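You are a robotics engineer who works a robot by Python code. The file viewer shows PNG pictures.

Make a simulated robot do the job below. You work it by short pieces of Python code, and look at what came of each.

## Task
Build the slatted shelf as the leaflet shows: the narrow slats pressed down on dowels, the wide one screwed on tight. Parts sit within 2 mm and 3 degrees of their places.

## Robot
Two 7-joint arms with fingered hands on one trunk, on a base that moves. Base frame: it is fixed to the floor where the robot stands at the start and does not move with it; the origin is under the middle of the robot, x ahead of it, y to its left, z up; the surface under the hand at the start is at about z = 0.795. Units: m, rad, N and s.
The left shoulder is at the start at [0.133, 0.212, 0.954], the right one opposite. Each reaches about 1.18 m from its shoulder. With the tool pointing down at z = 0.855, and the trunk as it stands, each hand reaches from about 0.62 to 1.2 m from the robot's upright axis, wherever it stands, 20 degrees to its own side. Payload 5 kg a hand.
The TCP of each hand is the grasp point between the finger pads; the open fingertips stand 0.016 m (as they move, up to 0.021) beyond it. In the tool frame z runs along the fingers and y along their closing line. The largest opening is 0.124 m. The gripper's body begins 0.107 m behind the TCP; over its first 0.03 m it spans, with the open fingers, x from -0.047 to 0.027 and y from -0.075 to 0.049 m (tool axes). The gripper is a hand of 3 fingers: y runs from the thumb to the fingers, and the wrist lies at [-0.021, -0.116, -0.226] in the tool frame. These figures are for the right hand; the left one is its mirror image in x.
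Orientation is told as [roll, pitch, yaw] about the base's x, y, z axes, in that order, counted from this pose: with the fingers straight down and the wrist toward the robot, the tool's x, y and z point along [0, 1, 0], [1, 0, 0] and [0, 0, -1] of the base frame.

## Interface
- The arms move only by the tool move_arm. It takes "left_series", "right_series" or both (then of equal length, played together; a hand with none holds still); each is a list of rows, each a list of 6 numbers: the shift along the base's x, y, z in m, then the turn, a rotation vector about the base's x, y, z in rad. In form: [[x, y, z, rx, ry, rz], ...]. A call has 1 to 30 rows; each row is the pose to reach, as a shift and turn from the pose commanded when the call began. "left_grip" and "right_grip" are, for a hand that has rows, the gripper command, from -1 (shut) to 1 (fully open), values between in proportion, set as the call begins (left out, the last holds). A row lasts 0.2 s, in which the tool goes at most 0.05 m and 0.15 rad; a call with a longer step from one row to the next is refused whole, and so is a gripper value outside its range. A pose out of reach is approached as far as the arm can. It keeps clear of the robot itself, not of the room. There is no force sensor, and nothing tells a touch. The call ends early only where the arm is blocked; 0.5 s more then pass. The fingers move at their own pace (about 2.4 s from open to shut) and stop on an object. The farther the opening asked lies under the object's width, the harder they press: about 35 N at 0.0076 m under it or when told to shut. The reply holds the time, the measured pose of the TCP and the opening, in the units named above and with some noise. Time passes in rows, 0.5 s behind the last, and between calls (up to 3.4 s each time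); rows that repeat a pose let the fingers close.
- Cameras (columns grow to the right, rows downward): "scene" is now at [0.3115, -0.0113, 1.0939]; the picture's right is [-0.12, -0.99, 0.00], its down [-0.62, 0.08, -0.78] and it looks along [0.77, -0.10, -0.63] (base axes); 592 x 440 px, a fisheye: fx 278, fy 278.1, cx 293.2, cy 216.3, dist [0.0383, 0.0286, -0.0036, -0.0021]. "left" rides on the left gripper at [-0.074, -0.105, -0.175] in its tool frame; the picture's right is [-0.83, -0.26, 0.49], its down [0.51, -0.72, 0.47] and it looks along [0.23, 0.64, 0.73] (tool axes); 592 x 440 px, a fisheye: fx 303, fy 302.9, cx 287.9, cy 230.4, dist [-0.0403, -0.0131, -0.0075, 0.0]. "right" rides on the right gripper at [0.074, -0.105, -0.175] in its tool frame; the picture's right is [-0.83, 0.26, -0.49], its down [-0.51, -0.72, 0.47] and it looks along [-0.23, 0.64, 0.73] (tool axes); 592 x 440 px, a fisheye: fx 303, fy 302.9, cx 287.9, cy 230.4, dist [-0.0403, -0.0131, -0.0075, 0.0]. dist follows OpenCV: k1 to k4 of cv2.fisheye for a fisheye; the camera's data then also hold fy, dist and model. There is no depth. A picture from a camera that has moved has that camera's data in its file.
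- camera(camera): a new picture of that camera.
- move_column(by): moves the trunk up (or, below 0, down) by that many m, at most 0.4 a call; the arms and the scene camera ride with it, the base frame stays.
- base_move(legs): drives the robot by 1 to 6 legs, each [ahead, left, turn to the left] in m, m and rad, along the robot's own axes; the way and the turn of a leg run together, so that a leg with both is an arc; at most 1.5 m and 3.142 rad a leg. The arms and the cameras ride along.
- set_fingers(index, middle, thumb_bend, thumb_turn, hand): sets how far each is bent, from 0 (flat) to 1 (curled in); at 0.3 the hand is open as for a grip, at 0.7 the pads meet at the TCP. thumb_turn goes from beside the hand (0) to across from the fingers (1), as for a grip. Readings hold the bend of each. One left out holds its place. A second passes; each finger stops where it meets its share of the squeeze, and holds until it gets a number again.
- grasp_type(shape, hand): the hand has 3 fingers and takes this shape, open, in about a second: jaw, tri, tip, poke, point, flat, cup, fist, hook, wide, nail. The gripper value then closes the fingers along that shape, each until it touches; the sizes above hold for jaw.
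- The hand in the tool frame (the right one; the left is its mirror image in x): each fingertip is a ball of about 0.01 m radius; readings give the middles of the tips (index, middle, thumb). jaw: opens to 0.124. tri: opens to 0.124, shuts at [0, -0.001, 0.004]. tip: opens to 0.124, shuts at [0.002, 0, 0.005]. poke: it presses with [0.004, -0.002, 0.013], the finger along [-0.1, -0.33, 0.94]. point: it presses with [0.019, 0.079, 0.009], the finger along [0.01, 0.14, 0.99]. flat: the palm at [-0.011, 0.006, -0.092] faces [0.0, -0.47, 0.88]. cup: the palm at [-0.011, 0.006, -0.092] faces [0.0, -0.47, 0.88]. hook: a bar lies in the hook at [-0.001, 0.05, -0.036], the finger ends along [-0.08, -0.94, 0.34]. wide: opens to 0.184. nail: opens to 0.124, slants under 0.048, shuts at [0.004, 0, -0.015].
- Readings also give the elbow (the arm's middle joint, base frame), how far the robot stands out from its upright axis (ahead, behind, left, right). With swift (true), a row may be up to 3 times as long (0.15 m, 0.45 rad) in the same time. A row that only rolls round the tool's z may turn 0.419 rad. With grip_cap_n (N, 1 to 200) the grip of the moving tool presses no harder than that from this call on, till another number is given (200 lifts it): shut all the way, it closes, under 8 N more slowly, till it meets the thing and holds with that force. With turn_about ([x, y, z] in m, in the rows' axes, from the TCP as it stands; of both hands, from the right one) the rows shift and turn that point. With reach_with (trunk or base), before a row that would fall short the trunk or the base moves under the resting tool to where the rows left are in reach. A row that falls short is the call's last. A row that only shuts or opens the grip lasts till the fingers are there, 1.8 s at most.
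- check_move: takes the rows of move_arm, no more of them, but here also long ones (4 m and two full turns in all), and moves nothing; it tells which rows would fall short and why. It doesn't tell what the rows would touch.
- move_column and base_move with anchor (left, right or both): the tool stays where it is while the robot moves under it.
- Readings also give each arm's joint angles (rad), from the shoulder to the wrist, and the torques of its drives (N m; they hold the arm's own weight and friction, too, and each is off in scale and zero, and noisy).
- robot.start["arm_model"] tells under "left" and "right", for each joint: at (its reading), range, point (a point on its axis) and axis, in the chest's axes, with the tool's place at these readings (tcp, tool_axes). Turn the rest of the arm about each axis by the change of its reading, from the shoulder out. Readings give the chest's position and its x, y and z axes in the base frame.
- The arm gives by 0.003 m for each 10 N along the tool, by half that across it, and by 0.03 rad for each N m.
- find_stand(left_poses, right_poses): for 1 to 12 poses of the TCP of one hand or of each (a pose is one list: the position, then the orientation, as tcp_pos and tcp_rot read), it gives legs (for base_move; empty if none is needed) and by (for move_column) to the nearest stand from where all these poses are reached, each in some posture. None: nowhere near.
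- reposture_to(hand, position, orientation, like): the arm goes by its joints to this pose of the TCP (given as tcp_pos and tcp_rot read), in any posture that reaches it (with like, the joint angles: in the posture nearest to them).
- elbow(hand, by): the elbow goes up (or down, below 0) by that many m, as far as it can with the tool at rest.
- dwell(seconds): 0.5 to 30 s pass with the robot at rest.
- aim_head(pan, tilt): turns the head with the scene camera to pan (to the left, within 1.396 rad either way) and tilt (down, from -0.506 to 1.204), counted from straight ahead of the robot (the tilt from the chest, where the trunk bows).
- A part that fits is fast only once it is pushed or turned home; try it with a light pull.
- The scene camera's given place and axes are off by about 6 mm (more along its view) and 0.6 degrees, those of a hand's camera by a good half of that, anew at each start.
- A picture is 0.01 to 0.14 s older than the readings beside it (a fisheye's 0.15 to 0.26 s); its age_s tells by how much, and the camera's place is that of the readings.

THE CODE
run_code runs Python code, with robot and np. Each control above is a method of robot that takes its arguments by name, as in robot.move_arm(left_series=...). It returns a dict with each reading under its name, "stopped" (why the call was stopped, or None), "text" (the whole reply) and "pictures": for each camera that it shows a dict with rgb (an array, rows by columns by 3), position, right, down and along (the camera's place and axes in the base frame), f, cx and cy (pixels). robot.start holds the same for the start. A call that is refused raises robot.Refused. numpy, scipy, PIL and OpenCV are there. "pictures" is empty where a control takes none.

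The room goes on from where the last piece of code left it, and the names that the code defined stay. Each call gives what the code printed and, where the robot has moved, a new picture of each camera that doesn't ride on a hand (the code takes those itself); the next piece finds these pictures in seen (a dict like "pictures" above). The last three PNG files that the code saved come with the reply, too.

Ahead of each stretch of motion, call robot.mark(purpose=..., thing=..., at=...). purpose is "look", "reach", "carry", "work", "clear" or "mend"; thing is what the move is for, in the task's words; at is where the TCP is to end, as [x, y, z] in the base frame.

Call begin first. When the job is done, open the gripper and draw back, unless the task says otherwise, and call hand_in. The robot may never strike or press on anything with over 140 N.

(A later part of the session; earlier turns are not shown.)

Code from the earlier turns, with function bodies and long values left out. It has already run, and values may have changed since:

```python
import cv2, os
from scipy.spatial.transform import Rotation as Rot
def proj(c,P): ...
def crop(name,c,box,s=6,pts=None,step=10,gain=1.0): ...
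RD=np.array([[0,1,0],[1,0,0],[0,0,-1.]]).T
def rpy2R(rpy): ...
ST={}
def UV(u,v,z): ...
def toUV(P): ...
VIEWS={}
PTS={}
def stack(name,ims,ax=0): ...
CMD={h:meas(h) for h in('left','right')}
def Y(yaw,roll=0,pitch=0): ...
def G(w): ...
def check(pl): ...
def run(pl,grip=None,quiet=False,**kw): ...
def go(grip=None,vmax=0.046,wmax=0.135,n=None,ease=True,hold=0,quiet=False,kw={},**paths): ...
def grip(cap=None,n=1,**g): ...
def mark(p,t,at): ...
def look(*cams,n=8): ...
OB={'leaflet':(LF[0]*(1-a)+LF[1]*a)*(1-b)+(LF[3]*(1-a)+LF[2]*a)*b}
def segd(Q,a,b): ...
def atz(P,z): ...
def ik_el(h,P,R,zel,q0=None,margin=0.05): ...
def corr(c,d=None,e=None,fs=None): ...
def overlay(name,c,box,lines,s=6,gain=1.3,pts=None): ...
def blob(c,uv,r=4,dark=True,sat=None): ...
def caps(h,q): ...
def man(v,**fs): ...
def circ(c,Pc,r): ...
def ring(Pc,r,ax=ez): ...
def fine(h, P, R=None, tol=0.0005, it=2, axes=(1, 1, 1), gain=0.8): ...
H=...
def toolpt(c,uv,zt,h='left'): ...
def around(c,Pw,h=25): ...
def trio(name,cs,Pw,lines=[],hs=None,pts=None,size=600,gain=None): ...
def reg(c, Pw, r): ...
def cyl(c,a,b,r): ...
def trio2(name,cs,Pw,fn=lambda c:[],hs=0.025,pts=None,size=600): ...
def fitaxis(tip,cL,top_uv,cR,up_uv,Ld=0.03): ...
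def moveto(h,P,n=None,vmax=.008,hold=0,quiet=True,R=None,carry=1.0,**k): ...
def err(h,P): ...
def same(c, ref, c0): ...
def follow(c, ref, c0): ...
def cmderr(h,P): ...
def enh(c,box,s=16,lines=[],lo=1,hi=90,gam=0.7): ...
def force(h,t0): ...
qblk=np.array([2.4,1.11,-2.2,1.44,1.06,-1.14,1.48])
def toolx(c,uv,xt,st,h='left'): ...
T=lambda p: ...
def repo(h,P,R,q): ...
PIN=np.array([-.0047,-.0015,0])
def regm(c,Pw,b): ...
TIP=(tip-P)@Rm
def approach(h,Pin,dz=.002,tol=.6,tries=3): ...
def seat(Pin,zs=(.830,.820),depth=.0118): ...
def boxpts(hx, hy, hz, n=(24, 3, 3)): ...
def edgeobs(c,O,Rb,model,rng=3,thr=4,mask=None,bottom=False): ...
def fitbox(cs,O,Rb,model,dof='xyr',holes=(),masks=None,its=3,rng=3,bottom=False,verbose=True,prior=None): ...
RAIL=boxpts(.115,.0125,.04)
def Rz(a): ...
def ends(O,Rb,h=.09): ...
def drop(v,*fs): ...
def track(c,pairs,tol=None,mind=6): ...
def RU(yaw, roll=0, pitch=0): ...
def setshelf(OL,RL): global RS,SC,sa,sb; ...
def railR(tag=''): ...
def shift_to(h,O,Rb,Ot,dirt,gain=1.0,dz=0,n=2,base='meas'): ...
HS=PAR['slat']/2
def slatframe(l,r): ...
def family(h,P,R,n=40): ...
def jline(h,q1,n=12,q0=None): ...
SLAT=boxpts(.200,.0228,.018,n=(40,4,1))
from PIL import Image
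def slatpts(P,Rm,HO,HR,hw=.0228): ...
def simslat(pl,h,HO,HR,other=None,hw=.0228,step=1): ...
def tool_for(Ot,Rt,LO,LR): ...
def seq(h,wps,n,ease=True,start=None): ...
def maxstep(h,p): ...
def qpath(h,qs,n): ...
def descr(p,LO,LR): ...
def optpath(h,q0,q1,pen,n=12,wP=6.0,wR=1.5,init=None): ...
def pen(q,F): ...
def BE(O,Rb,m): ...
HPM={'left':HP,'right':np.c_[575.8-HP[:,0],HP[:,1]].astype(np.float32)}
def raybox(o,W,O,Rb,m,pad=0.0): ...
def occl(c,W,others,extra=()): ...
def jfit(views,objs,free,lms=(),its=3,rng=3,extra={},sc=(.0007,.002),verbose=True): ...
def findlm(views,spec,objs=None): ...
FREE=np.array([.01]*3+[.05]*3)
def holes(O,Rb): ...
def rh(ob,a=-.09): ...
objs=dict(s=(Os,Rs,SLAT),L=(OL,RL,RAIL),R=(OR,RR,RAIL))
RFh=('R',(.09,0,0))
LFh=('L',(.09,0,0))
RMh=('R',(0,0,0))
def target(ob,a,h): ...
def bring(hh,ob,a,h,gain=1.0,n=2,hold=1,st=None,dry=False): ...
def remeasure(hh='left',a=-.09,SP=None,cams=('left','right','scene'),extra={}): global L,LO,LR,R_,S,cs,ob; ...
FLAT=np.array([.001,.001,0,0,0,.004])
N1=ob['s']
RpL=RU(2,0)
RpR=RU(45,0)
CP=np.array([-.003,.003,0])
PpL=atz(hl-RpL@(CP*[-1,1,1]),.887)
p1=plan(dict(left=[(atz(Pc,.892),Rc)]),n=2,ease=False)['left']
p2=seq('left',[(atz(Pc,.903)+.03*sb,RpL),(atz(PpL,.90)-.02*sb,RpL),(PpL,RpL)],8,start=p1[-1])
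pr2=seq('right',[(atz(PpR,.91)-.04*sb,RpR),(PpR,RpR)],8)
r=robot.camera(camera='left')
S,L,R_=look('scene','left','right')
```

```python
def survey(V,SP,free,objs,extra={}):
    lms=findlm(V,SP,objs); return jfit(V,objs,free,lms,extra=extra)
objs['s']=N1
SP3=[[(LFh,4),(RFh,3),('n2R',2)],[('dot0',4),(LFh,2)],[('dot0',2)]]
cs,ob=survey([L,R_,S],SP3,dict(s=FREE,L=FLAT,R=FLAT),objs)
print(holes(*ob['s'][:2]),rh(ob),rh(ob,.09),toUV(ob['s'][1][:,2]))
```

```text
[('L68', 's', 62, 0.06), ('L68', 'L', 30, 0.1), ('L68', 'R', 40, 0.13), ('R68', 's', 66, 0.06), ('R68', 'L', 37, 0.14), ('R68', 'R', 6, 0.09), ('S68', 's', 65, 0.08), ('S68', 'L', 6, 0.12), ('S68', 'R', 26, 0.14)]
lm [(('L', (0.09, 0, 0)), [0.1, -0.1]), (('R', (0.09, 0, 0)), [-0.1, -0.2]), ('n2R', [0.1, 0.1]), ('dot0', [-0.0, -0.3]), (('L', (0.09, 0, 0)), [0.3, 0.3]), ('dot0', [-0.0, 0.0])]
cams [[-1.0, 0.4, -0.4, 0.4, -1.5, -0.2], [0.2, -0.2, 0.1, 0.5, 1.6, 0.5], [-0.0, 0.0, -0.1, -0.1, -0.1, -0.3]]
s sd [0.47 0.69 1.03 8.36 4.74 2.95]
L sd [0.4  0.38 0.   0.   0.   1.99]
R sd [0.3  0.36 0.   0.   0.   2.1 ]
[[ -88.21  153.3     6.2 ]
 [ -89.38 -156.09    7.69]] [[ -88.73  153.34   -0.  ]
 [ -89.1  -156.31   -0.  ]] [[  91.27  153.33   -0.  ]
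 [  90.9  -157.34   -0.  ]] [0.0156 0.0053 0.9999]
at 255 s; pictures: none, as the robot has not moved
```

```python
N1=ob['s']
run({h:[CMD[h]] for h in('left','right')},dict(left=-1,right=-1),quiet=True); print(ST['left_fingertips'],ST['right_fingertips'])
hl=N1[0]+HS*N1[1][:,0]; hr=N1[0]-HS*N1[1][:,0]
PpL=atz(hl-RpL@(CP*[-1,1,1]),.887); PpR=atz(hr-RpR@CP,.887)
print(err('left',PpL),err('right',PpR))
tl=np.array(ST['left_joint torques']); tr=np.array(ST['right_joint torques'])
mark('work','first narrow slat',atz(PpL,.872))
def both(z,n):
    r=go(left=[(atz(PpL,z),RpL)],right=[(atz(PpR,z),RpR)],n=n,ease=False,quiet=True)
    for h,t,Pp in(('left',tl,PpL),('right',tr,PpR)):
        tp=np.array(ST[h+'_fingertips']); print(h,z,'z %.4f'%ST[h+'_tcp_pos'][2],'ball %.4f'%(ST[h+'_tcp_pos'][2]-tp[:,2].mean()),err(h,Pp)[:2],force(h,t),tp.tolist())
    return r
both(.866,7);
```

```text
[[-0.0089, 0.0046, 0.0046], [0.0146, 0.0041, 0.0054], [0.0007, -0.0077, 0.0031]] [[0.0094, 0.0051, 0.005], [-0.0136, 0.0018, 0.0029], [-0.0003, -0.005, 0.002]]
[-2.53  1.34  0.6 ] [-1.58  3.59  1.2 ]
left 0.866 z 0.8718 ball 0.8684 [-1.44 -2.21] [-1.7 -4.7 14.8] [[-0.0084, 0.0046, 0.0041], [0.015, 0.0021, 0.0038], [0.0005, -0.0043, 0.0022]]
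right 0.866 z 0.8713 ball 0.8683 [-0.56  1.4 ] [5.1 3.9 9.5] [[0.0085, 0.0046, 0.004], [-0.0136, 0.0018, 0.0029], [-0.0006, -0.005, 0.002]]
at 258 s; pictures: scene
```

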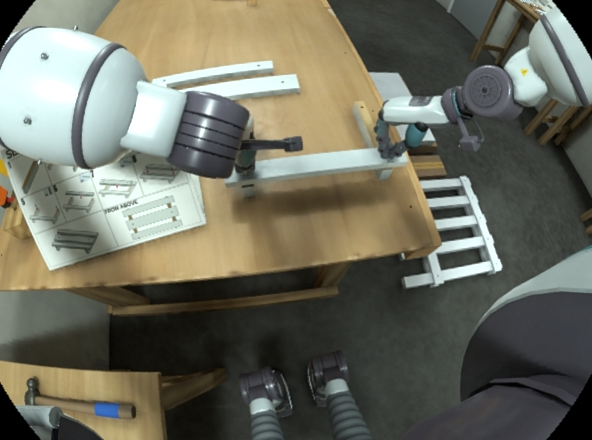

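```python
both(.857,3)
S,L,R_=look('scene','left','right')
objs['s']=(N1[0]-[0,0,.004],N1[1],SLAT)
cs,ob=survey([L,R_,S],SP3,dict(s=FREE,L=FLAT,R=FLAT),objs)
print(holes(*ob['s'][:2]),rh(ob),rh(ob,.09),toUV(ob['s'][1][:,2]))
stack('a.png',[enh(cs[0],(280,290,380,370),s=8,hi=97),enh(cs[1],(195,290,295,370),s=8,hi=97)],1)
```

```text
left 0.857 z 0.8656 ball 0.8624 [-0.47  0.07] [-0.2  3.7 31. ] [[-0.0092, 0.004, 0.0039], [0.0156, 0.0011, 0.0028], [0.0011, -0.0048, 0.0029]]
right 0.857 z 0.8682 ball 0.8657 [0.81 2.02] [10.2 -1.7 15.9] [[0.0092, 0.0042, 0.0033], [-0.0136, 0.0018, 0.0029], [-0.0016, -0.0063, 0.0012]]
['S69', 'L69', 'R69']
[('L69', 's', 58, 0.04), ('L69', 'L', 22, 0.1), ('L69', 'R', 39, 0.1), ('R69', 's', 60, 0.05), ('R69', 'L', 40, 0.17), ('R69', 'R', 6, 0.12), ('S69', 's', 54, 0.11), ('S69', 'L', 3, 0.08), ('S69', 'R', 27, 0.16)]
lm [(('L', (0.09, 0, 0)), [0.3, -0.0]), (('R', (0.09, 0, 0)), [-0.2, -0.1]), ('n2R', [0.1, 0.0]), ('dot0', [-0.0, 0.0]), (('L', (0.09, 0, 0)), [0.3, 0.2]), ('dot0', [0.0, -0.0])]
cams [[-0.4, -0.6, -0.1, 2.0, -0.4, -0.2], [-0.2, -0.2, -1.1, 2.2, 0.0, -0.2], [0.0, -0.1, -0.0, 0.0, 0.0, -0.4]]
s sd [0.45 0.78 1.13 9.35 4.95 3.16]
L sd [0.44 0.39 0.   0.   0.   2.34]
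R sd [0.29 0.3  0.   0.   0.   1.95]
[[ -87.88  153.68   -1.78]
 [ -88.8  -155.71   -0.57]] [[ -88.92  153.47   -0.  ]
 [ -89.19 -155.98   -0.  ]] [[  91.08  153.52   -0.  ]
 [  90.81 -157.19   -0.  ]] [0.0117 0.0042 0.9999]
at 259 s; pictures: scene, a.png
```

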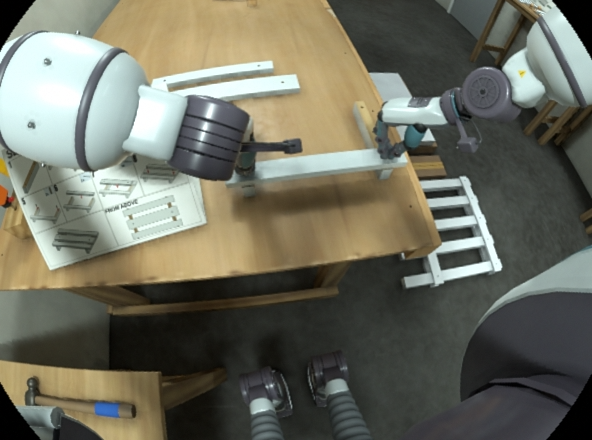

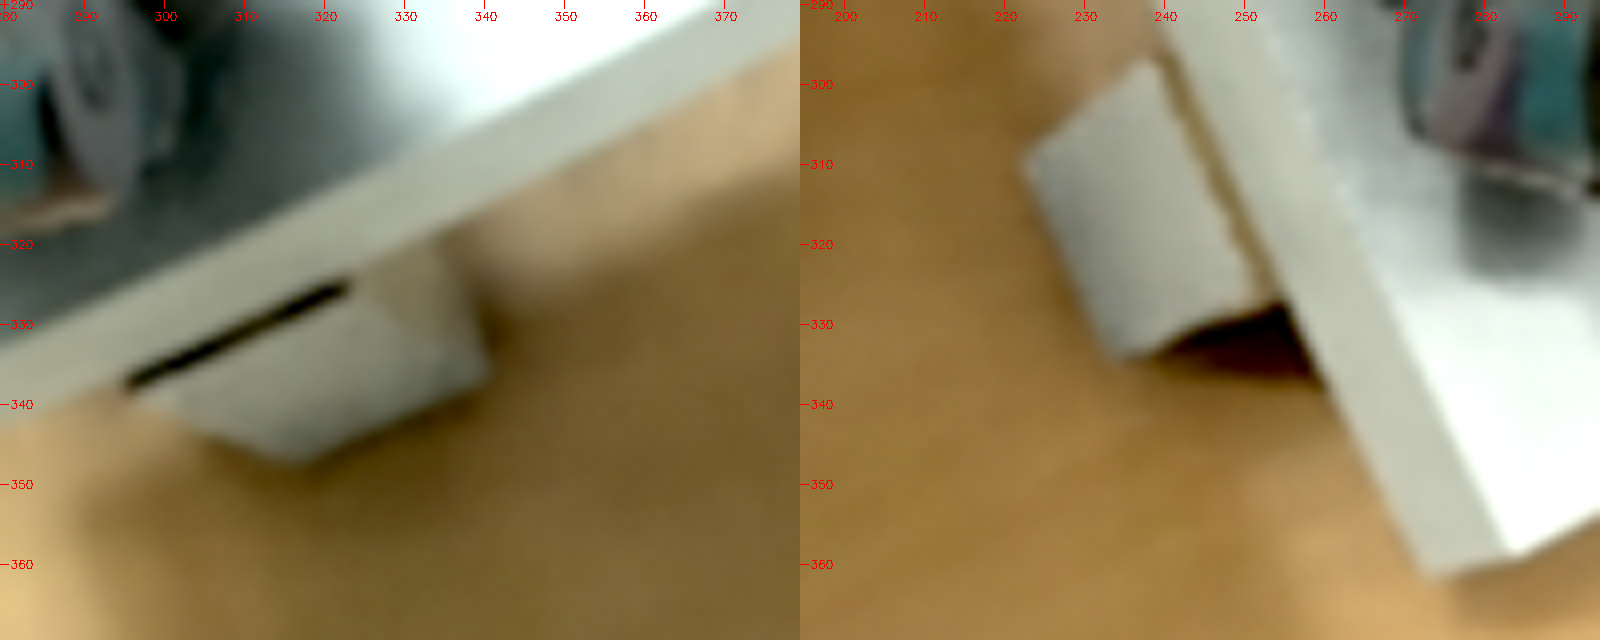

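```python
Lp,Rp=L,R_
both(.851,2)
S,L,R_=look('scene','left','right')
objs['s']=ob['s']
cs,ob=survey([L,R_,S],SP3,dict(s=FREE,L=FLAT,R=FLAT),objs)
print(holes(*ob['s'][:2]),rh(ob),rh(ob,.09),toUV(ob['s'][1][:,2]))
stack('a.png',[enh(cs[0],(280,290,380,370),s=8,hi=97),enh(cs[1],(195,290,295,370),s=8,hi=97)],1)
```

```text
left 0.851 z 0.8678 ball 0.8646 [-0.13 -1.72] [-3.2  2.1 50.7] [[-0.0073, 0.0036, 0.0041], [0.0152, 0.0024, 0.0039], [0.0012, -0.0048, 0.0017]]
right 0.851 z 0.8674 ball 0.8649 [0.27 2.03] [13.1 -0.3 20.9] [[0.0092, 0.0042, 0.0033], [-0.0136, 0.0018, 0.0029], [-0.0016, -0.0063, 0.0012]]
['S70', 'L70', 'R70']
[('L70', 's', 57, 0.04), ('L70', 'L', 22, 0.11), ('L70', 'R', 38, 0.07), ('R70', 's', 61, 0.05), ('R70', 'L', 40, 0.11), ('R70', 'R', 6, 0.09), ('S70', 's', 54, 0.1), ('S70', 'L', 3, 0.24), ('S70', 'R', 28, 0.17)]
lm [(('L', (0.09, 0, 0)), [0.2, -0.1]), (('R', (0.09, 0, 0)), [-0.2, -0.1]), ('n2R', [0.1, 0.1]), ('dot0', [0.0, 0.0]), (('L', (0.09, 0, 0)), [0.2, 0.3]), ('dot0', [0.0, 0.1])]
cams [[-0.7, -0.0, -0.8, 0.8, 0.2, 0.1], [0.3, -0.2, -0.2, 0.7, 0.9, -0.7], [-0.0, -0.0, -0.0, 0.0, -0.1, -0.6]]
s sd [0.44 0.64 0.9  7.82 3.93 2.53]
L sd [0.45 0.4  0.   0.   0.   2.47]
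R sd [0.29 0.29 0.   0.   0.   1.94]
[[ -87.42  153.56   -2.38]
 [ -87.81 -155.84   -2.66]] [[ -88.95  153.13   -0.  ]
 [ -89.16 -155.97   -0.  ]] [[  91.05  153.34   -0.  ]
 [  90.83 -157.18   -0.  ]] [ 0.0045 -0.0008  1.    ]
at 260 s; pictures: scene, a.png
```

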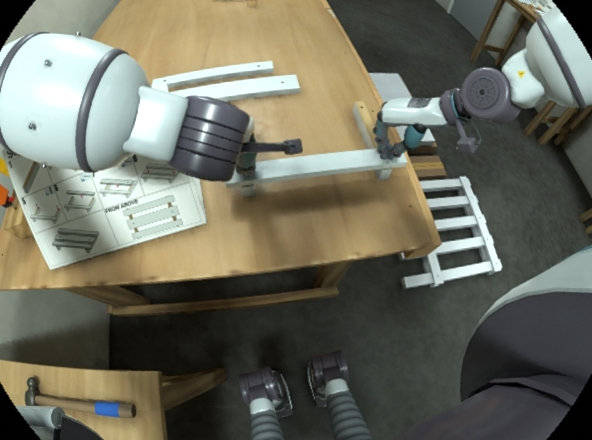

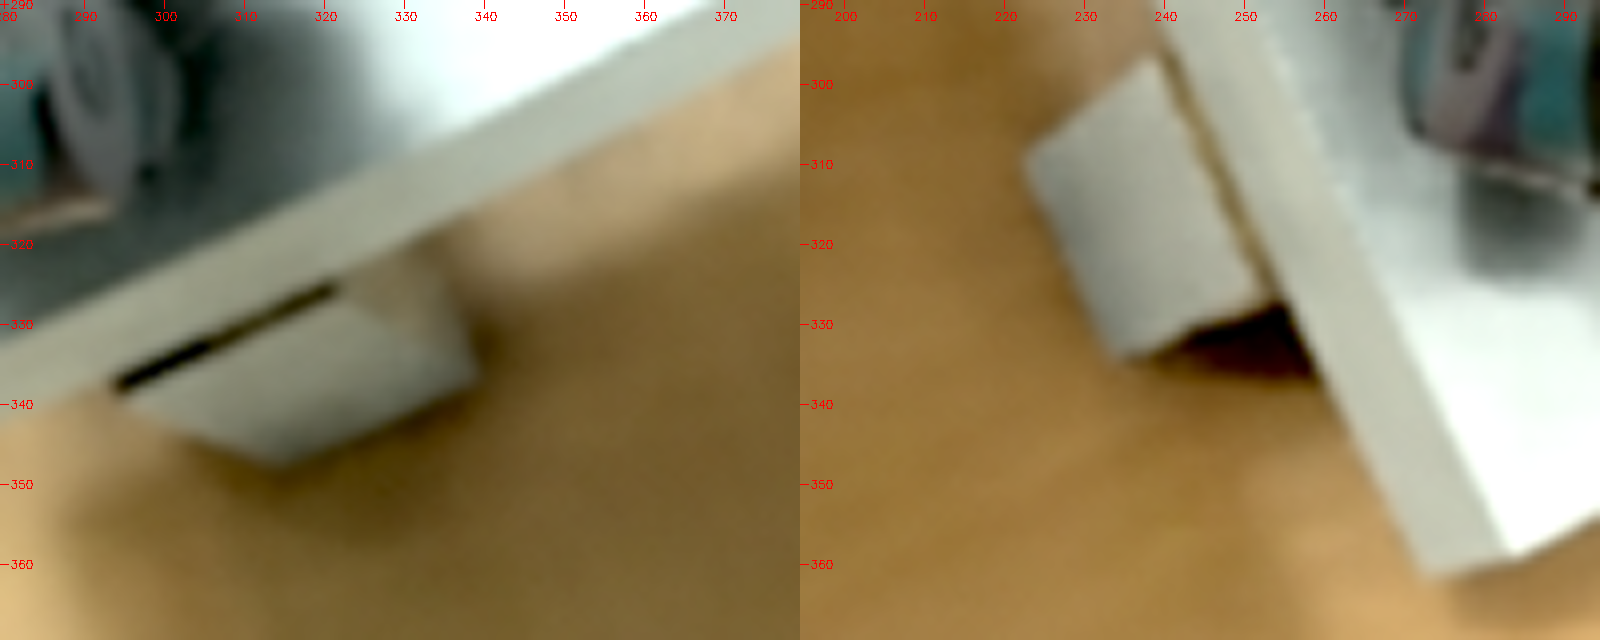

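```python
N1=ob['s']; OL,RL=ob['L'][:2]; OR,RR=ob['R'][:2]; objs.update(ob)
def campose(h,P,Rm):
    c=VIEWS['R70' if h=='right' else 'L70']; Pm,Rr=np.array(c['st'][h+'_tcp_pos']),rpy2R(c['st'][h+'_tcp_rot']); o=dict(c); T=Rm@Rr.T
    o['position']=P+T@(c['position']-Pm)
    for k in('right','down','along'): o[k]=T@c[k]
    return o
def seenfrom(h,P,Rm,pts):
    c=campose(h,P,Rm); print('cam',np.round(toUV(c['position']),3))
    for p_ in pts:
        uv=proj(c,p_); d=p_-c['position']; print('  ',np.round(toUV(p_),3),np.round(uv),'dist %.2f'%np.linalg.norm(d),'dir',np.round(toUV(d/np.linalg.norm(d)),2),'mask %.0f'%cv2.pointPolygonTest(HPM[h],(float(uv[0]),float(uv[1])),True))
FR=OR+.09*RR[:,0]; FL=OL+.09*RL[:,0]
for Po,Ro in[(UV(1.06,-.42,.87),RU(97)),(UV(1.03,-.40,.87),RU(85)),(UV(1.0,-.39,.87),RU(80,15))]:
    seenfrom('right',Po,Ro,[FR,OR-.115*RR[:,0]-[0,0,.04],OL-.115*RL[:,0]-[0,0,.04],FL,PTS['dot0'],PTS['dot1']])
```

```text
cam [ 1.001 -0.533  1.045]
   [ 0.938 -0.25   0.835] [244. 124.] dist 0.36 dir [-0.17  0.79 -0.59] mask -89
   [ 0.734 -0.255  0.795] [122.  73.] dist 0.46 dir [-0.58  0.6  -0.54] mask -218
   [0.724 0.054 0.795] [227.  32.] dist 0.70 dir [-0.4   0.84 -0.36] mask -173
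   [0.929 0.061 0.835] [315.  66.] dist 0.63 dir [-0.11  0.94 -0.33] mask -90
   [ 0.655 -0.301  0.795] [72. 66.] dist 0.49 dir [-0.71  0.48 -0.52] mask -265
   [ 0.965 -0.299  0.795] [228. 180.] dist 0.35 dir [-0.1   0.68 -0.73] mask -73
cam [ 0.948 -0.498  1.045]
   [ 0.938 -0.25   0.835] [226. 141.] dist 0.33 dir [-0.03  0.76 -0.65] mask -94
   [ 0.734 -0.255  0.795] [ 79. 100.] dist 0.41 dir [-0.52  0.59 -0.61] mask -243
   [0.724 0.054 0.795] [182.  28.] dist 0.65 dir [-0.35  0.85 -0.39] mask -202
   [0.929 0.061 0.835] [280.  52.] dist 0.60 dir [-0.03  0.94 -0.35] mask -122
   [ 0.655 -0.301  0.795] [ 25. 103.] dist 0.43 dir [-0.68  0.46 -0.58] mask -289
   [ 0.965 -0.299  0.795] [220. 205.] dist 0.32 dir [ 0.05  0.62 -0.78] mask -69
cam [ 0.957 -0.489  1.058]
   [ 0.938 -0.25   0.835] [238. 176.] dist 0.33 dir [-0.06  0.73 -0.68] mask -67
   [ 0.734 -0.255  0.795] [ 86. 169.] dist 0.42 dir [-0.54  0.56 -0.63] mask -204
   [0.724 0.054 0.795] [169.  71.] dist 0.65 dir [-0.36  0.84 -0.41] mask -180
   [0.929 0.061 0.835] [271.  71.] dist 0.59 dir [-0.05  0.93 -0.38] mask -116
   [ 0.655 -0.301  0.795] [ 32. 183.] dist 0.44 dir [-0.68  0.43 -0.6 ] mask -251
   [ 0.965 -0.299  0.795] [248. 238.] dist 0.33 dir [ 0.02  0.59 -0.81] mask -29
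at 260 s; pictures: none, as the robot has not moved
```

```python
Po,Ro=UV(1.03,-.40,.87),RU(85)
Pm=atz(N1[0],.850); Rmid=Rz(np.arctan2(N1[1][1,0],N1[1][0,0])-np.pi/2)@RD
l1=seq('left',[(atz(PpL,.884),RpL)],2,ease=False); r1=seq('right',[(atz(PpR,.884),RpR)],2,ease=False)
l2=seq('left',[(atz(PpL,.89)-.03*sb,Rmid),(atz(Pm,.888)+.01*sb,Rmid),(atz(Pm,.88),Rmid)],10,start=l1[-1])
r2=seq('right',[(UV(.80,-.30,.905),RU(52)),(UV(.92,-.37,.895),RU(70)),(Po,Ro)],10,start=r1[-1])
pl=dict(left=l1+l2,right=r1+r2); print(maxstep('left',pl['left']),maxstep('right',pl['right'])); check(pl)
```

```text
(np.float64(0.018277582652423498), np.float64(0.0024948905661753757)) (np.float64(0.03828454798648291), np.float64(0.08751739996112855))
every row is in reach
left fingertips at the last pose, as now bent (base frame): [[0.664, -0.384, 0.876], [0.67, -0.362, 0.877], [0.659, -0.372, 0.878]]
right fingertips at the last pose, as now bent (base frame): [[0.799, -0.749, 0.866], [0.818, -0.761, 0.867], [0.803, -0.762, 0.868]]
at 260 s; pictures: scene
```

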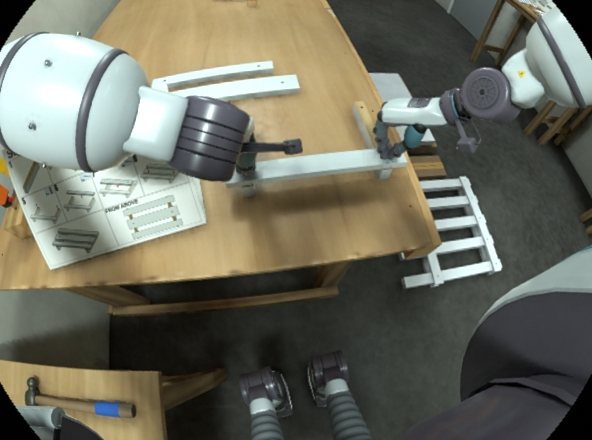

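```python
mark('clear','first narrow slat',atz(PpL,.884))
run(dict(left=l1,right=r1),quiet=True)
mark('reach','first narrow slat',Pm)
run(dict(left=l2,right=r2),dict(left=G(.062))); print(ST['left_fingertips'])
if ST['left_fingertips'][0][1]>.036:
    go(left=[(Pm,Rmid)],n=3,hold=1)
    S,L,R_=look('scene','left','right')
    Image.fromarray(np.hstack([L['rgb'],R_['rgb']])).resize((1776,660),Image.BICUBIC).save('a.png')
    SP4=[[('dot0',4),('dot1',3),(RFh,4),(RMh,3)],[('dot0',3),('dot1',3),(RFh,4),(RMh,2),(LFh,2)],[('dot0',2)]]
    cs,ob=survey([L,R_,S],SP4,dict(s=FREE,L=FLAT*2,R=FLAT*2),objs)
    print(holes(*ob['s'][:2]),rh(ob),rh(ob,.09),toUV(ob['s'][1][:,2]))
```

```text
left t 263.0 uv [ 0.7554 -0.1012  0.8817] rpy [  0.17   0.11 -20.23] err mm [ 0.1 -1.7  1.7] mrad [2.9 2.1 0.7] w 0.0599 
   q [ 2.353  0.147 -1.99   2.169  0.949 -1.388  2.084] elbow uv [0.7128 0.3096 1.2998] tq [50.36  3.99 22.46 -1.15 -1.24 -0.51  0.34]
right t 263.0 uv [ 1.0306 -0.4011  0.8693] rpy [ 0.   -0.06 63.14] err mm [ 0.6 -1.1 -0.7] mrad [ 1.  -0.1  2.4] w 0.0 
   q [-0.654  2.211  0.606  1.178 -0.326  1.07   1.429] elbow uv [ 0.6385 -0.5404  1.2813] tq [29.04 13.74 10.24 -9.22  1.18  0.59  0.16]
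[[-0.0082, 0.0407, 0.005], [0.0155, 0.0403, 0.0051], [-0.0004, -0.0411, 0.0044]]
left t 264.2 uv [ 0.7551 -0.1004  0.8508] rpy [  0.06   0.   -20.23] err mm [-0.2 -0.8  0.8] mrad [1.  0.  0.7] w 0.06 
   q [ 2.293  0.134 -2.033  2.152  0.881 -1.381  2.107] elbow uv [0.721  0.3049 1.2769] tq [50.56  2.07 22.24 -0.31 -1.2  -0.65  0.36]
['S71', 'L71', 'R71']
[('L71', 's', 64, 0.07), ('L71', 'L', 10, 0.03), ('L71', 'R', 49, 0.11), ('R71', 's', 47, 0.21), ('R71', 'L', 40, 0.16), ('R71', 'R', 39, 0.09), ('S71', 's', 52, 0.1), ('S71', 'L', 13, 0.21), ('S71', 'R', 10, 0.13)]
lm [('dot0', [-0.5, -0.1]), ('dot1', [0.1, 0.1]), (('R', (0.09, 0, 0)), [0.0, -0.2]), (('R', (0, 0, 0)), [0.0, -0.0]), ('dot0', [-0.0, 0.1]), ('dot1', [-0.1, 0.2]), (('R', (0.09, 0, 0)), [-0.0, 0.0]), (('R', (0, 0, 0)), [-0.0, 0.1]), (('L', (0.09, 0, 0)), [-0.3, 0.2]), ('dot0', [-0.1, 0.0])]
cams [[0.2, -0.1, -1.2, 2.1, 0.1, -0.6], [0.6, 0.7, 0.3, -1.8, 1.8, -0.0], [0.1, -0.1, 0.1, 0.4, 0.3, 0.5]]
s sd [0.3  0.3  0.27 4.33 1.53 1.27]
L sd [0.46 0.51 0.   0.   0.   5.56]
R sd [0.23 0.22 0.   0.   0.   1.61]
[[ -87.77  153.65   -0.93]
 [ -89.78 -155.75   -0.36]] [[ -88.06  153.42   -0.  ]
 [ -89.51 -156.05   -0.  ]] [[  91.94  152.93   -0.  ]
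 [  90.48 -157.73   -0.  ]] [0.0187 0.0023 0.9998]
at 264 s; pictures: scene, a.png
```

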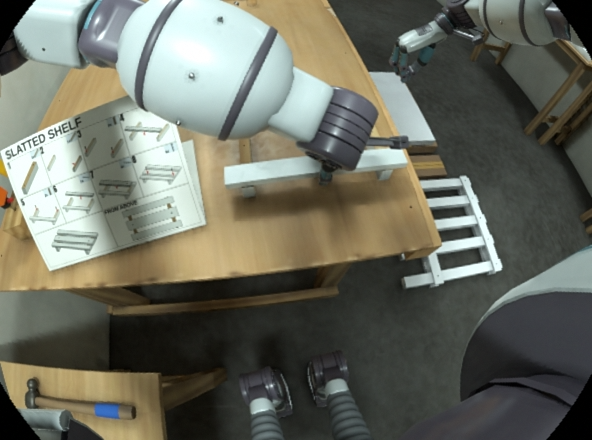

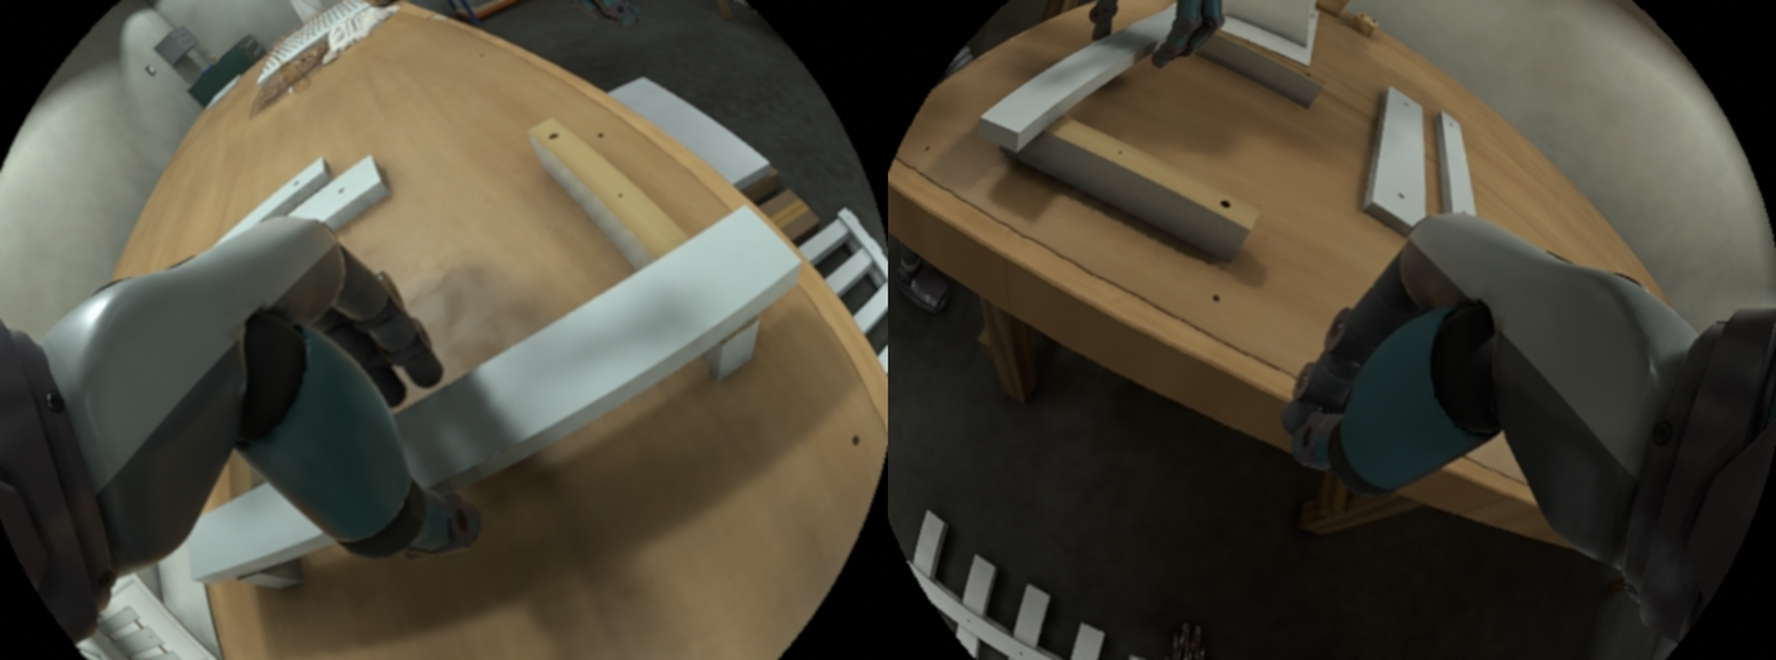

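```python
objs.update(ob); pre=dict(ob)
grip(cap=12,left=-1); print(ST['left_fingertips'])
mark('work','first narrow slat',atz(Pm,.859))
t0=np.array(ST['left_joint torques'])
go(left=[(atz(Pm,.8595),Rmid)],n=2,hold=1); print(force('left',t0))
S,L,R_=look('scene','left','right')
o2=dict(objs); o2['s']=(objs['s'][0]+[0,0,.006],objs['s'][1],SLAT)
for k in 'LR': o2[k]=(objs[k][0]+[0,0,.003],objs[k][1]@Rot.from_rotvec([0,.03,0]).as_matrix(),RAIL)
lms=findlm([L,R_,S],SP4,o2); LOOSE=np.array([.003,.003,.004,.02,.04,.02])
cs,ob=jfit([L,R_,S],o2,dict(s=FREE,L=LOOSE,R=LOOSE),lms,rng=4)
print(holes(*ob['s'][:2]),rh(ob),rh(ob,.09),toUV(ob['s'][1][:,2]))
stack('a.png',[crop(None,VIEWS['R71'],(40,0,310,190),4,gain=1.5),crop(None,R_,(40,0,310,190),4,gain=1.5)],0)
```

```text
left t 265.9 uv [ 0.7546 -0.0995  0.8494] rpy [  0.06   0.11 -20.23] err mm [-0.7  0.1 -0.6] mrad [0.9 2.  0.7] w 0.0407 
   q [ 2.293  0.134 -2.033  2.152  0.881 -1.381  2.107] elbow uv [0.721  0.3049 1.2769] tq [52.3   3.58 23.16 -1.69 -1.34 -0.62  0.31]
[[-0.0092, 0.028, 0.005], [0.0161, 0.0293, 0.0039], [-0.0001, -0.032, 0.0038]]
left t 266.8 uv [ 0.7534 -0.1005  0.8592] rpy [  0.06   0.29 -20.05] err mm [-1.9 -1.  -0.3] mrad [0.8 5.  3.7] w 0.0392 
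   q [ 2.304  0.141 -2.018  2.157  0.901 -1.382  2.094] elbow uv [0.7158 0.309  1.2813] tq [53.99  3.76 25.55 -1.39 -1.83 -0.83  0.35]
[ 0.7 -0.  -5.3]
['S72', 'L72', 'R72']
rej L72 ('R', (0, 0, 0)) [-1.7 -2.1] 10.2
[('L72', 's', 65, 0.07), ('L72', 'L', 11, 0.11), ('L72', 'R', 48, 0.08), ('R72', 's', 42, 0.25), ('R72', 'L', 41, 0.07), ('R72', 'R', 43, 0.05), ('S72', 's', 58, 0.11), ('S72', 'L', 15, 0.12), ('S72', 'R', 9, 0.24)]
lm [('dot0', [-1.0, 0.7]), ('dot1', [0.0, -0.0]), (('R', (0.09, 0, 0)), [0.1, -0.1]), ('dot0', [-0.2, 0.1]), ('dot1', [-0.3, -0.2]), (('R', (0.09, 0, 0)), [0.1, 0.2]), (('R', (0, 0, 0)), [-0.0, -0.0]), (('L', (0.09, 0, 0)), [-0.2, 0.4]), ('dot0', [-0.0, -0.1])]
cams [[0.3, 1.5, 0.2, -0.6, 1.2, 1.1], [0.1, 0.1, -0.8, 2.3, -1.2, 0.8], [0.1, 0.1, 0.1, -0.5, 0.0, 0.3]]
s sd [0.35 0.37 0.41 4.23 1.86 1.42]
L sd [ 0.54  0.61  0.64 12.78  5.3   8.21]
R sd [0.3  0.26 0.3  7.87 2.19 1.75]
[[ -90.1   153.39    7.29]
 [ -89.77 -156.01    7.04]] [[ -90.14  153.92    7.66]
 [ -89.56 -156.13    7.39]] [[  89.74  154.18    1.14]
 [  90.3  -156.44    0.39]] [0.0528 0.0009 0.9986]
at 267 s; pictures: scene, a.png
```

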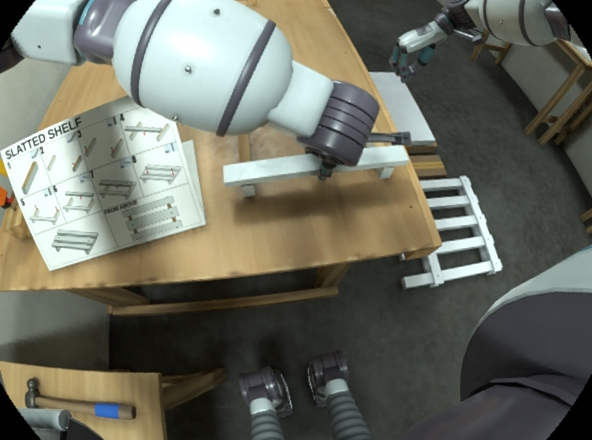

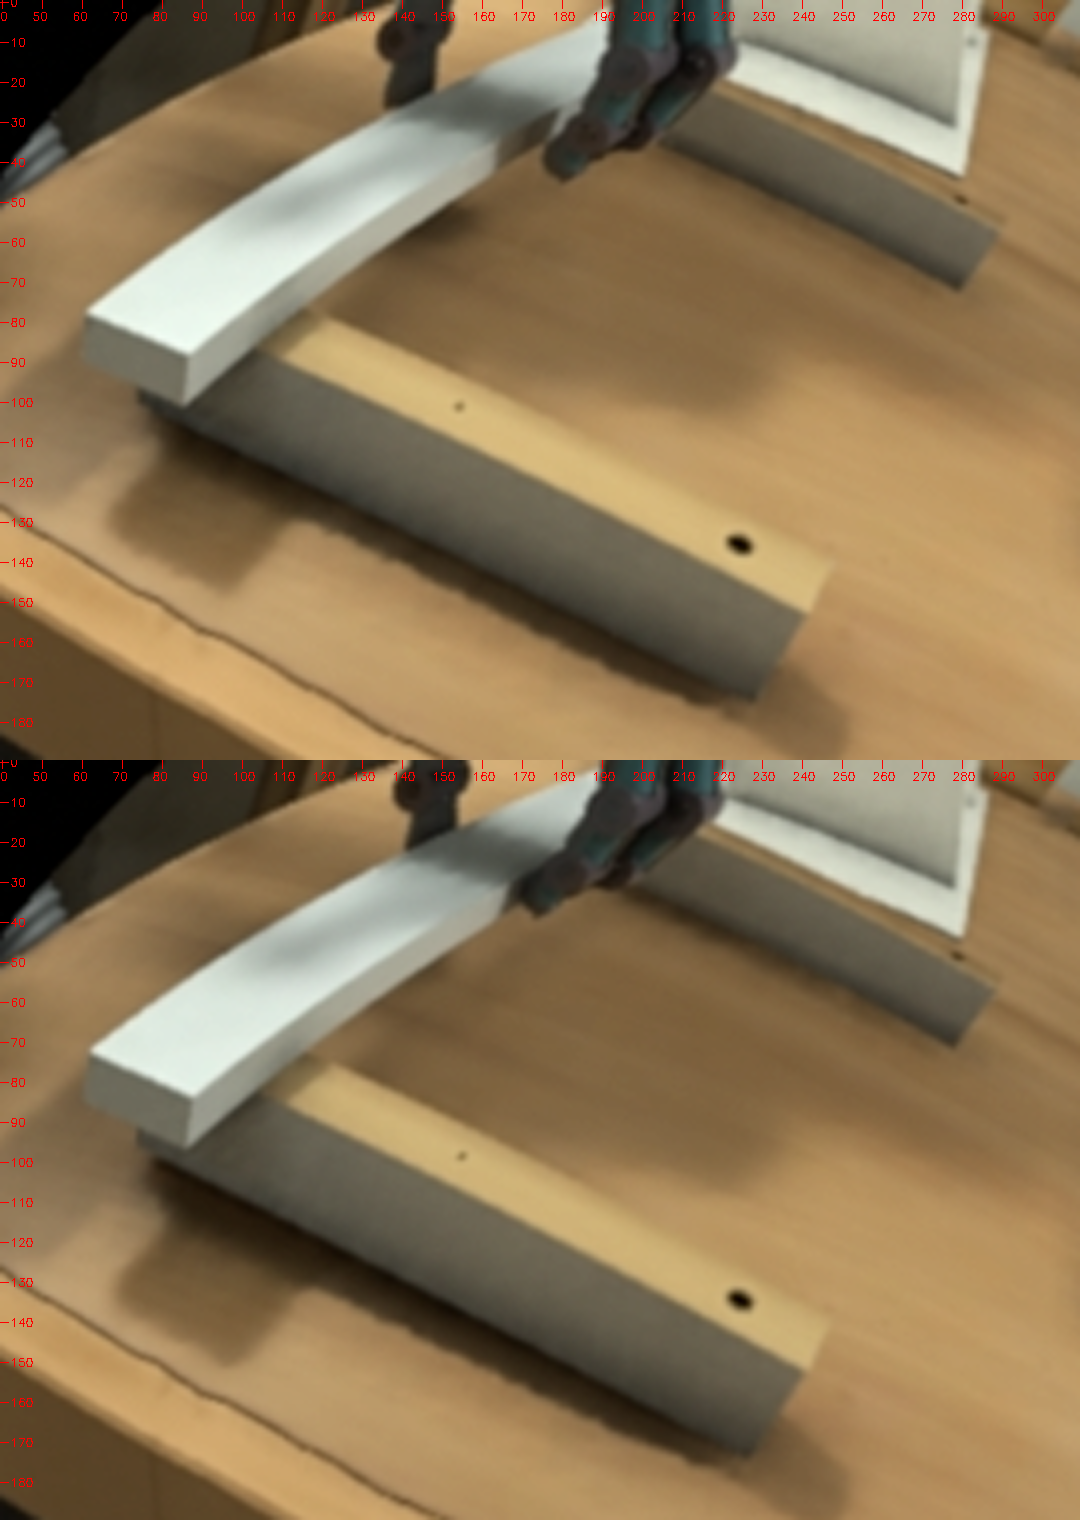

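```python
go(left=[(atz(Pm,.849),Rmid)],n=2,quiet=True)
mark('clear','first narrow slat',atz(Pm,.849))
run({'left':[CMD['left']]},dict(left=G(.062))); print(ST['left_fingertips'])
S,L,R_=look('scene','left','right')
lms=findlm([L,R_,S],SP4,objs)
cs,ob=jfit([L,R_,S],objs,dict(s=np.array([.002,.002,.001,.003,.003,.005]),L=FLAT*2,R=FLAT*2),lms)
print(holes(*ob['s'][:2]),rh(ob),rh(ob,.09),toUV(ob['s'][1][:,2]))
print({k:np.round(toUV(v),4) for k,v in H.items()},PIN,TIP,qblk)
for n,c in VIEWS.items():
    if n[0]=='L' and 'st' in c and toUV(np.array(c['st']['left_tcp_pos']))[1]>.5: print(n,np.round(toUV(np.array(c['st']['left_tcp_pos'])),4),np.round(np.degrees(c['st']['left_tcp_rot']),1),np.round(c['st']['left_joint angles'],2),c['st'].get('left_fingertips'))
```

```text
left t 268.9 uv [ 0.7549 -0.1003  0.849 ] rpy [ -0.06   0.   -20.11] err mm [-0.3 -0.8  0. ] mrad [-1.  -0.   2.7] w 0.0605 
   q [ 2.302  0.134 -2.033  2.154  0.885 -1.379  2.108] elbow uv [0.7179 0.3016 1.2773] tq [51.24  2.97 22.24 -0.63 -1.09 -0.61  0.29]
[[-0.008, 0.0412, 0.0039], [0.0158, 0.0407, 0.0054], [-0.0009, -0.0426, 0.0042]]
['S73', 'L73', 'R73']
rej L73 ('R', (0, 0, 0)) [-2.5 -0.7] 12.3
rej R73 ('R', (0, 0, 0)) [2.5 1.1] 14.2
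[('L73', 's', 63, 0.05), ('L73', 'L', 9, 0.12), ('L73', 'R', 51, 0.11), ('R73', 's', 46, 0.2), ('R73', 'L', 38, 0.14), ('R73', 'R', 39, 0.09), ('S73', 's', 52, 0.11), ('S73', 'L', 14, 0.14), ('S73', 'R', 9, 0.11)]
lm [('dot0', [-0.6, 0.1]), ('dot1', [-0.0, 0.2]), (('R', (0.09, 0, 0)), [-0.0, -0.1]), ('dot0', [-0.2, 0.1]), ('dot1', [-0.1, 0.0]), (('R', (0.09, 0, 0)), [-0.2, 0.0]), (('L', (0.09, 0, 0)), [-0.4, 0.2]), ('dot0', [-0.1, 0.1])]
cams [[-0.1, 0.6, -0.8, 2.4, 0.4, 1.9], [-0.0, -0.5, -0.5, 0.8, -1.1, 0.2], [0.0, -0.1, -0.0, 0.4, 0.1, 0.4]]
s sd [0.3  0.32 0.27 2.46 1.42 1.25]
L sd [0.48 0.49 0.   0.   0.   5.58]
R sd [0.24 0.22 0.   0.   0.   1.62]
[[ -88.34  153.71   -0.9 ]
 [ -87.72 -155.69   -0.35]] [[ -88.69  154.13   -0.  ]
 [ -87.45 -156.02   -0.  ]] [[  91.31  153.88   -0.  ]
 [  92.55 -156.24   -0.  ]] [0.0181 0.0024 0.9998]
{'A': array([0.9343, 0.717 , 0.8445]), 'B': array([0.9349, 0.6838, 0.8445]), 'C': array([0.9334, 0.6554, 0.8445]), 'D': array([0.9642, 0.7153, 0.8445]), 'E': array([0.9642, 0.6864, 0.839 ]), 'F': array([0.9638, 0.6563, 0.839 ])} [-0.0047 -0.0015  0.    ] [-0.0041 -0.002   0.0095] [ 2.4   1.11 -2.2   1.44  1.06 -1.14  1.48]
L8 [1.0658 0.5312 0.9205] [ 0.2  0.  -4.2] [ 2.46  0.83 -2.31  1.37  1.39 -0.7   0.89] [[-0.009, 0.0704, 0.0037], [0.0159, 0.0729, 0.0048], [0.0003, -0.0724, 0.0026]]
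L9 [1.0659 0.5319 0.8208] [-0.1  0.2 -4.1] [ 2.21  0.85 -2.12  1.3   1.22 -0.67  0.94] [[-0.0092, 0.0345, 0.0053], [0.0149, 0.0339, 0.0051], [-0.0001, -0.0363, 0.0044]]
L10 [1.0657 0.5321 0.8209] [-0.2  0.2 -4.1] [ 2.21  0.85 -2.12  1.3   1.22 -0.67  0.94] [[-0.0078, 0.0163, 0.0053], [0.0147, 0.0168, 0.0051], [-0.0003, -0.0254, 0.0044]]
L11 [1.0657 0.5321 0.8209] [-0.2  0.2 -4.1] [ 2.21  0.85 -2.12  1.3   1.22 -0.67  0.94] [[-0.0078, 0.0163, 0.0053], [0.0147, 0.0168, 0.0051], [-0.0003, -0.0254, 0.0044]]
L16 [0.9362 0.7145 0.8931] [ 0.1  0.3 39.9] [ 2.35  1.11 -2.11  1.44  1.06 -1.14  1.48] [[-0.0019, 0.0207, 0.0051], [0.0134, -0.0031, -0.0571], [-0.0001, -0.0213, 0.0033]]
L17 [0.9335 0.7145 0.8479] [ 0.1  0.2 39.9] [ 2.27  1.1  -2.1   1.42  1.02 -1.09  1.53] [[-0.0019, 0.0207, 0.0051], [0.0134, -0.0031, -0.0571], [-0.0001, -0.0213, 0.0033]]
L18 [0.9337 0.7158 0.849 ] [-0.3  0.3 39.9] [ 2.26  1.1  -2.1   1.42  1.02 -1.08  1.53] [[-0.0019, 0.0207, 0.0051], [0.0134, -0.0031, -0.0571], [0.0007, -0.0161, 0.0036]]
L19 [0.9335 0.7162 0.8503] [ 0.1  0.  39.9] [ 2.25  1.1  -2.08  1.43  1.   -1.09  1.53] [[-0.0029, 0.015, 0.004], [0.0131, -0.0044, -0.0644], [-0.0013, -0.0067, 0.0019]]
L20 [0.934  0.7169 0.8595] [ 0.1  0.  39.9] [ 2.3   1.1  -2.13  1.43  1.03 -1.09  1.53] [[-0.0034, 0.0151, 0.0061], [0.0126, -0.0034, -0.0577], [-0.0001, -0.0069, 0.0038]]
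L21 [0.9328 0.718  0.89  ] [ 0.1  0.  39.9] [ 2.33  1.12 -2.1   1.44  1.04 -1.13  1.49] [[-0.0032, 0.0081, 0.0059], [0.0129, -0.0043, -0.0706], [-0.0005, -0.0056, 0.0024]]
L22 [0.9318 0.7173 0.8692] [ 0.1  0.  39.9] [ 2.3   1.11 -2.1   1.44  1.02 -1.11  1.51] [[-0.0052, 0.0199, -0.0144], [0.0132, -0.0054, -0.0578], [-0.0029, -0.0232, -0.0162]]
L23 [0.93   0.7228 0.8321] [ 0.1  0.  39.9] [ 2.23  1.1  -2.09  1.41  1.   -1.06  1.54] [[-0.0052, 0.0199, -0.0144], [0.0132, -0.0054, -0.0578], [-0.0031, -0.0214, -0.0166]]
L24 [0.9308 0.7175 0.8298] [ 0.1  0.  39.9] [ 2.23  1.1  -2.11  1.41  1.   -1.05  1.56] [[-0.0052, 0.0199, -0.0144], [0.0132, -0.0054, -0.0578], [-0.0031, -0.0214, -0.0166]]
L25 [0.9307 0.7177 0.83  ] [ 0.1  0.  39.9] [ 2.23  1.1  -2.11  1.41  1.   -1.05  1.56] [[-0.0052, 0.0199, -0.0144], [0.0132, -0.0054, -0.0578], [-0.0031, -0.0214, -0.0166]]
L26 [0.9326 0.719  0.827 ] [ 0.1  0.  39.9] [ 2.22  1.09 -2.11  1.41  1.   -1.05  1.56] [[-0.0061, 0.01, -0.0134], [0.013, -0.0038, -0.0585], [-0.0028, -0.0138, -0.0172]]
L27 [0.9322 0.7213 0.8677] [ 0.1  0.  39.9] [ 2.27  1.12 -2.07  1.43  1.01 -1.11  1.5 ] [[-0.0054, 0.009, -0.0141], [0.0119, -0.0041, -0.0677], [-0.0027, -0.0131, -0.0161]]
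L40 [0.9594 0.7179 0.8587] [ 0.   0.  39.6] [ 2.28  1.04 -2.13  1.35  1.07 -1.06  1.5 ] [[-0.0054, 0.0199, -0.0139], [0.0132, -0.0037, -0.057], [-0.0025, -0.0204, -0.0161]]
L41 [0.9602 0.7196 0.8277] [ 0.   0.  39.8] [ 2.23  1.03 -2.11  1.32  1.04 -1.03  1.52] [[-0.0054, 0.0199, -0.0139], [0.0132, -0.0037, -0.057], [-0.0025, -0.0204, -0.0161]]
L42 [0.9602 0.7187 0.8681] [ 0.   0.  39.8] [ 2.28  1.06 -2.08  1.35  1.06 -1.09  1.48] [[-0.0065, 0.0097, -0.0152], [0.0127, -0.0035, -0.0656], [-0.0022, -0.0132, -0.0168]]
at 269 s; pictures: scene
```

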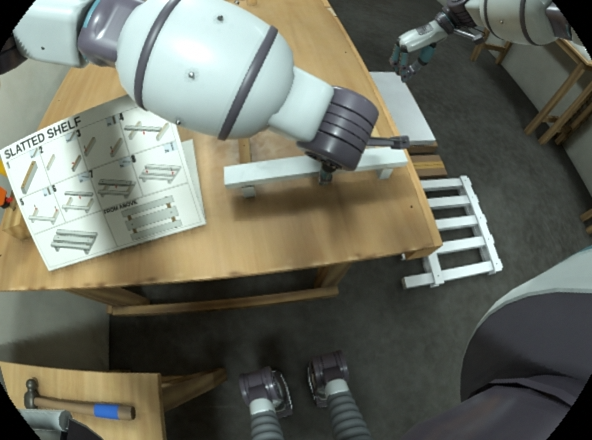

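```python
objs.update(ob); N1=ob['s']; OL,RL=ob['L'][:2]; OR,RR=ob['R'][:2]
Image.fromarray(np.hstack([VIEWS['L40']['rgb'],VIEWS['L42']['rgb']])).resize((1776,660),Image.BICUBIC).save('a.png')
stack('b.png',[crop(None,corr(VIEWS[n]),(230,230,370,370),6,gain=1.5,pts=proj(corr(VIEWS[n]),np.array([H[k] for k in 'BCDEF']))) for n in('L40','L41')],1)
for k,yaws in(('B',(30,38,45,55,65)),('C',(38,45,55,65,75))):
    for yw in yaws:
        Pk=atz(H[k]-Y(yw)@PIN,.8275); q,e=ik_el('left',Pk,Y(yw),1.3,qblk)
        ds=sorted((segd(Q,a,b)-r,kk,o) for kk,(a,b,r) in caps('left',q).items() for o,Q in OB.items())[:4]
        print(k,yw,np.round(q,2),'%.4f'%e,['%.0f %s/%s'%(d*1e3,kk,o) for d,kk,o in ds],{n:np.round((H[n]-Pk)@Y(yw)*1e3)[:2].tolist() for n in 'BCEF' if n!=k})
```

```text
B 30 [ 2.51  1.02 -2.52  1.49  1.08 -0.84  1.56] 0.0000 ['15 hand/leaflet', '15 fore2/leaflet', '18 hand/yellow', '42 fore2/orange'] {'C': [-21.0, -25.0], 'E': [-26.0, 19.0], 'F': [-44.0, -5.0]}
B 38 [ 2.5   0.99 -2.52  1.48  1.1  -0.93  1.69] 0.0000 ['20 fore2/leaflet', '22 hand/leaflet', '27 hand/yellow', '52 fore/orange'] {'C': [-18.0, -27.0], 'E': [-29.0, 15.0], 'F': [-43.0, -11.0]}
B 45 [ 2.49  0.96 -2.52  1.47  1.13 -1.    1.78] 0.0000 ['25 fore2/leaflet', '30 hand/leaflet', '33 hand/yellow', '56 fore/orange'] {'C': [-14.0, -28.0], 'E': [-31.0, 12.0], 'F': [-42.0, -15.0]}
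B 55 [ 2.48  0.91 -2.52  1.43  1.2  -1.09  1.91] 0.0000 ['33 fore2/leaflet', '40 hand/yellow', '43 hand/leaflet', '59 fore/leaflet'] {'C': [-10.0, -29.0], 'E': [-33.0, 8.0], 'F': [-39.0, -22.0]}
B 65 [ 2.46  0.86 -2.52  1.38  1.28 -1.18  2.02] 0.0000 ['43 fore2/leaflet', '45 hand/yellow', '53 fore/leaflet', '58 hand/leaflet'] {'C': [-5.0, -30.0], 'E': [-34.0, 3.0], 'F': [-35.0, -27.0]}
C 38 [ 2.51  0.97 -2.52  1.54  1.08 -0.96  1.75] 0.0000 ['17 hand/leaflet', '17 fore2/leaflet', '43 hand/yellow', '63 fore/orange'] {'B': [8.0, 24.0], 'E': [-16.0, 41.0], 'F': [-31.0, 14.0]}
C 45 [ 2.5   0.94 -2.52  1.52  1.12 -1.03  1.84] 0.0000 ['22 fore2/leaflet', '24 hand/leaflet', '46 hand/yellow', '68 fore/leaflet'] {'B': [5.0, 25.0], 'E': [-21.0, 39.0], 'F': [-32.0, 11.0]}
C 55 [ 2.48  0.89 -2.52  1.48  1.19 -1.12  1.97] 0.0000 ['31 fore2/leaflet', '37 hand/leaflet', '51 hand/yellow', '61 fore/leaflet'] {'B': [0.0, 26.0], 'E': [-28.0, 36.0], 'F': [-34.0, 6.0]}
C 65 [ 2.47  0.85 -2.52  1.44  1.27 -1.2   2.08] 0.0000 ['40 fore2/leaflet', '52 hand/leaflet', '56 hand/yellow', '56 fore/leaflet'] {'B': [-5.0, 27.0], 'E': [-34.0, 31.0], 'F': [-35.0, 1.0]}
C 75 [ 2.45  0.8  -2.52  1.38  1.37 -1.28  2.18] 0.0000 ['51 fore2/leaflet', '52 fore/leaflet', '54 fing/yellow', '60 hand/yellow'] {'B': [-10.0, 26.0], 'E': [-39.0, 25.0], 'F': [-35.0, -4.0]}
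at 269 s; pictures: a.png, b.png
```

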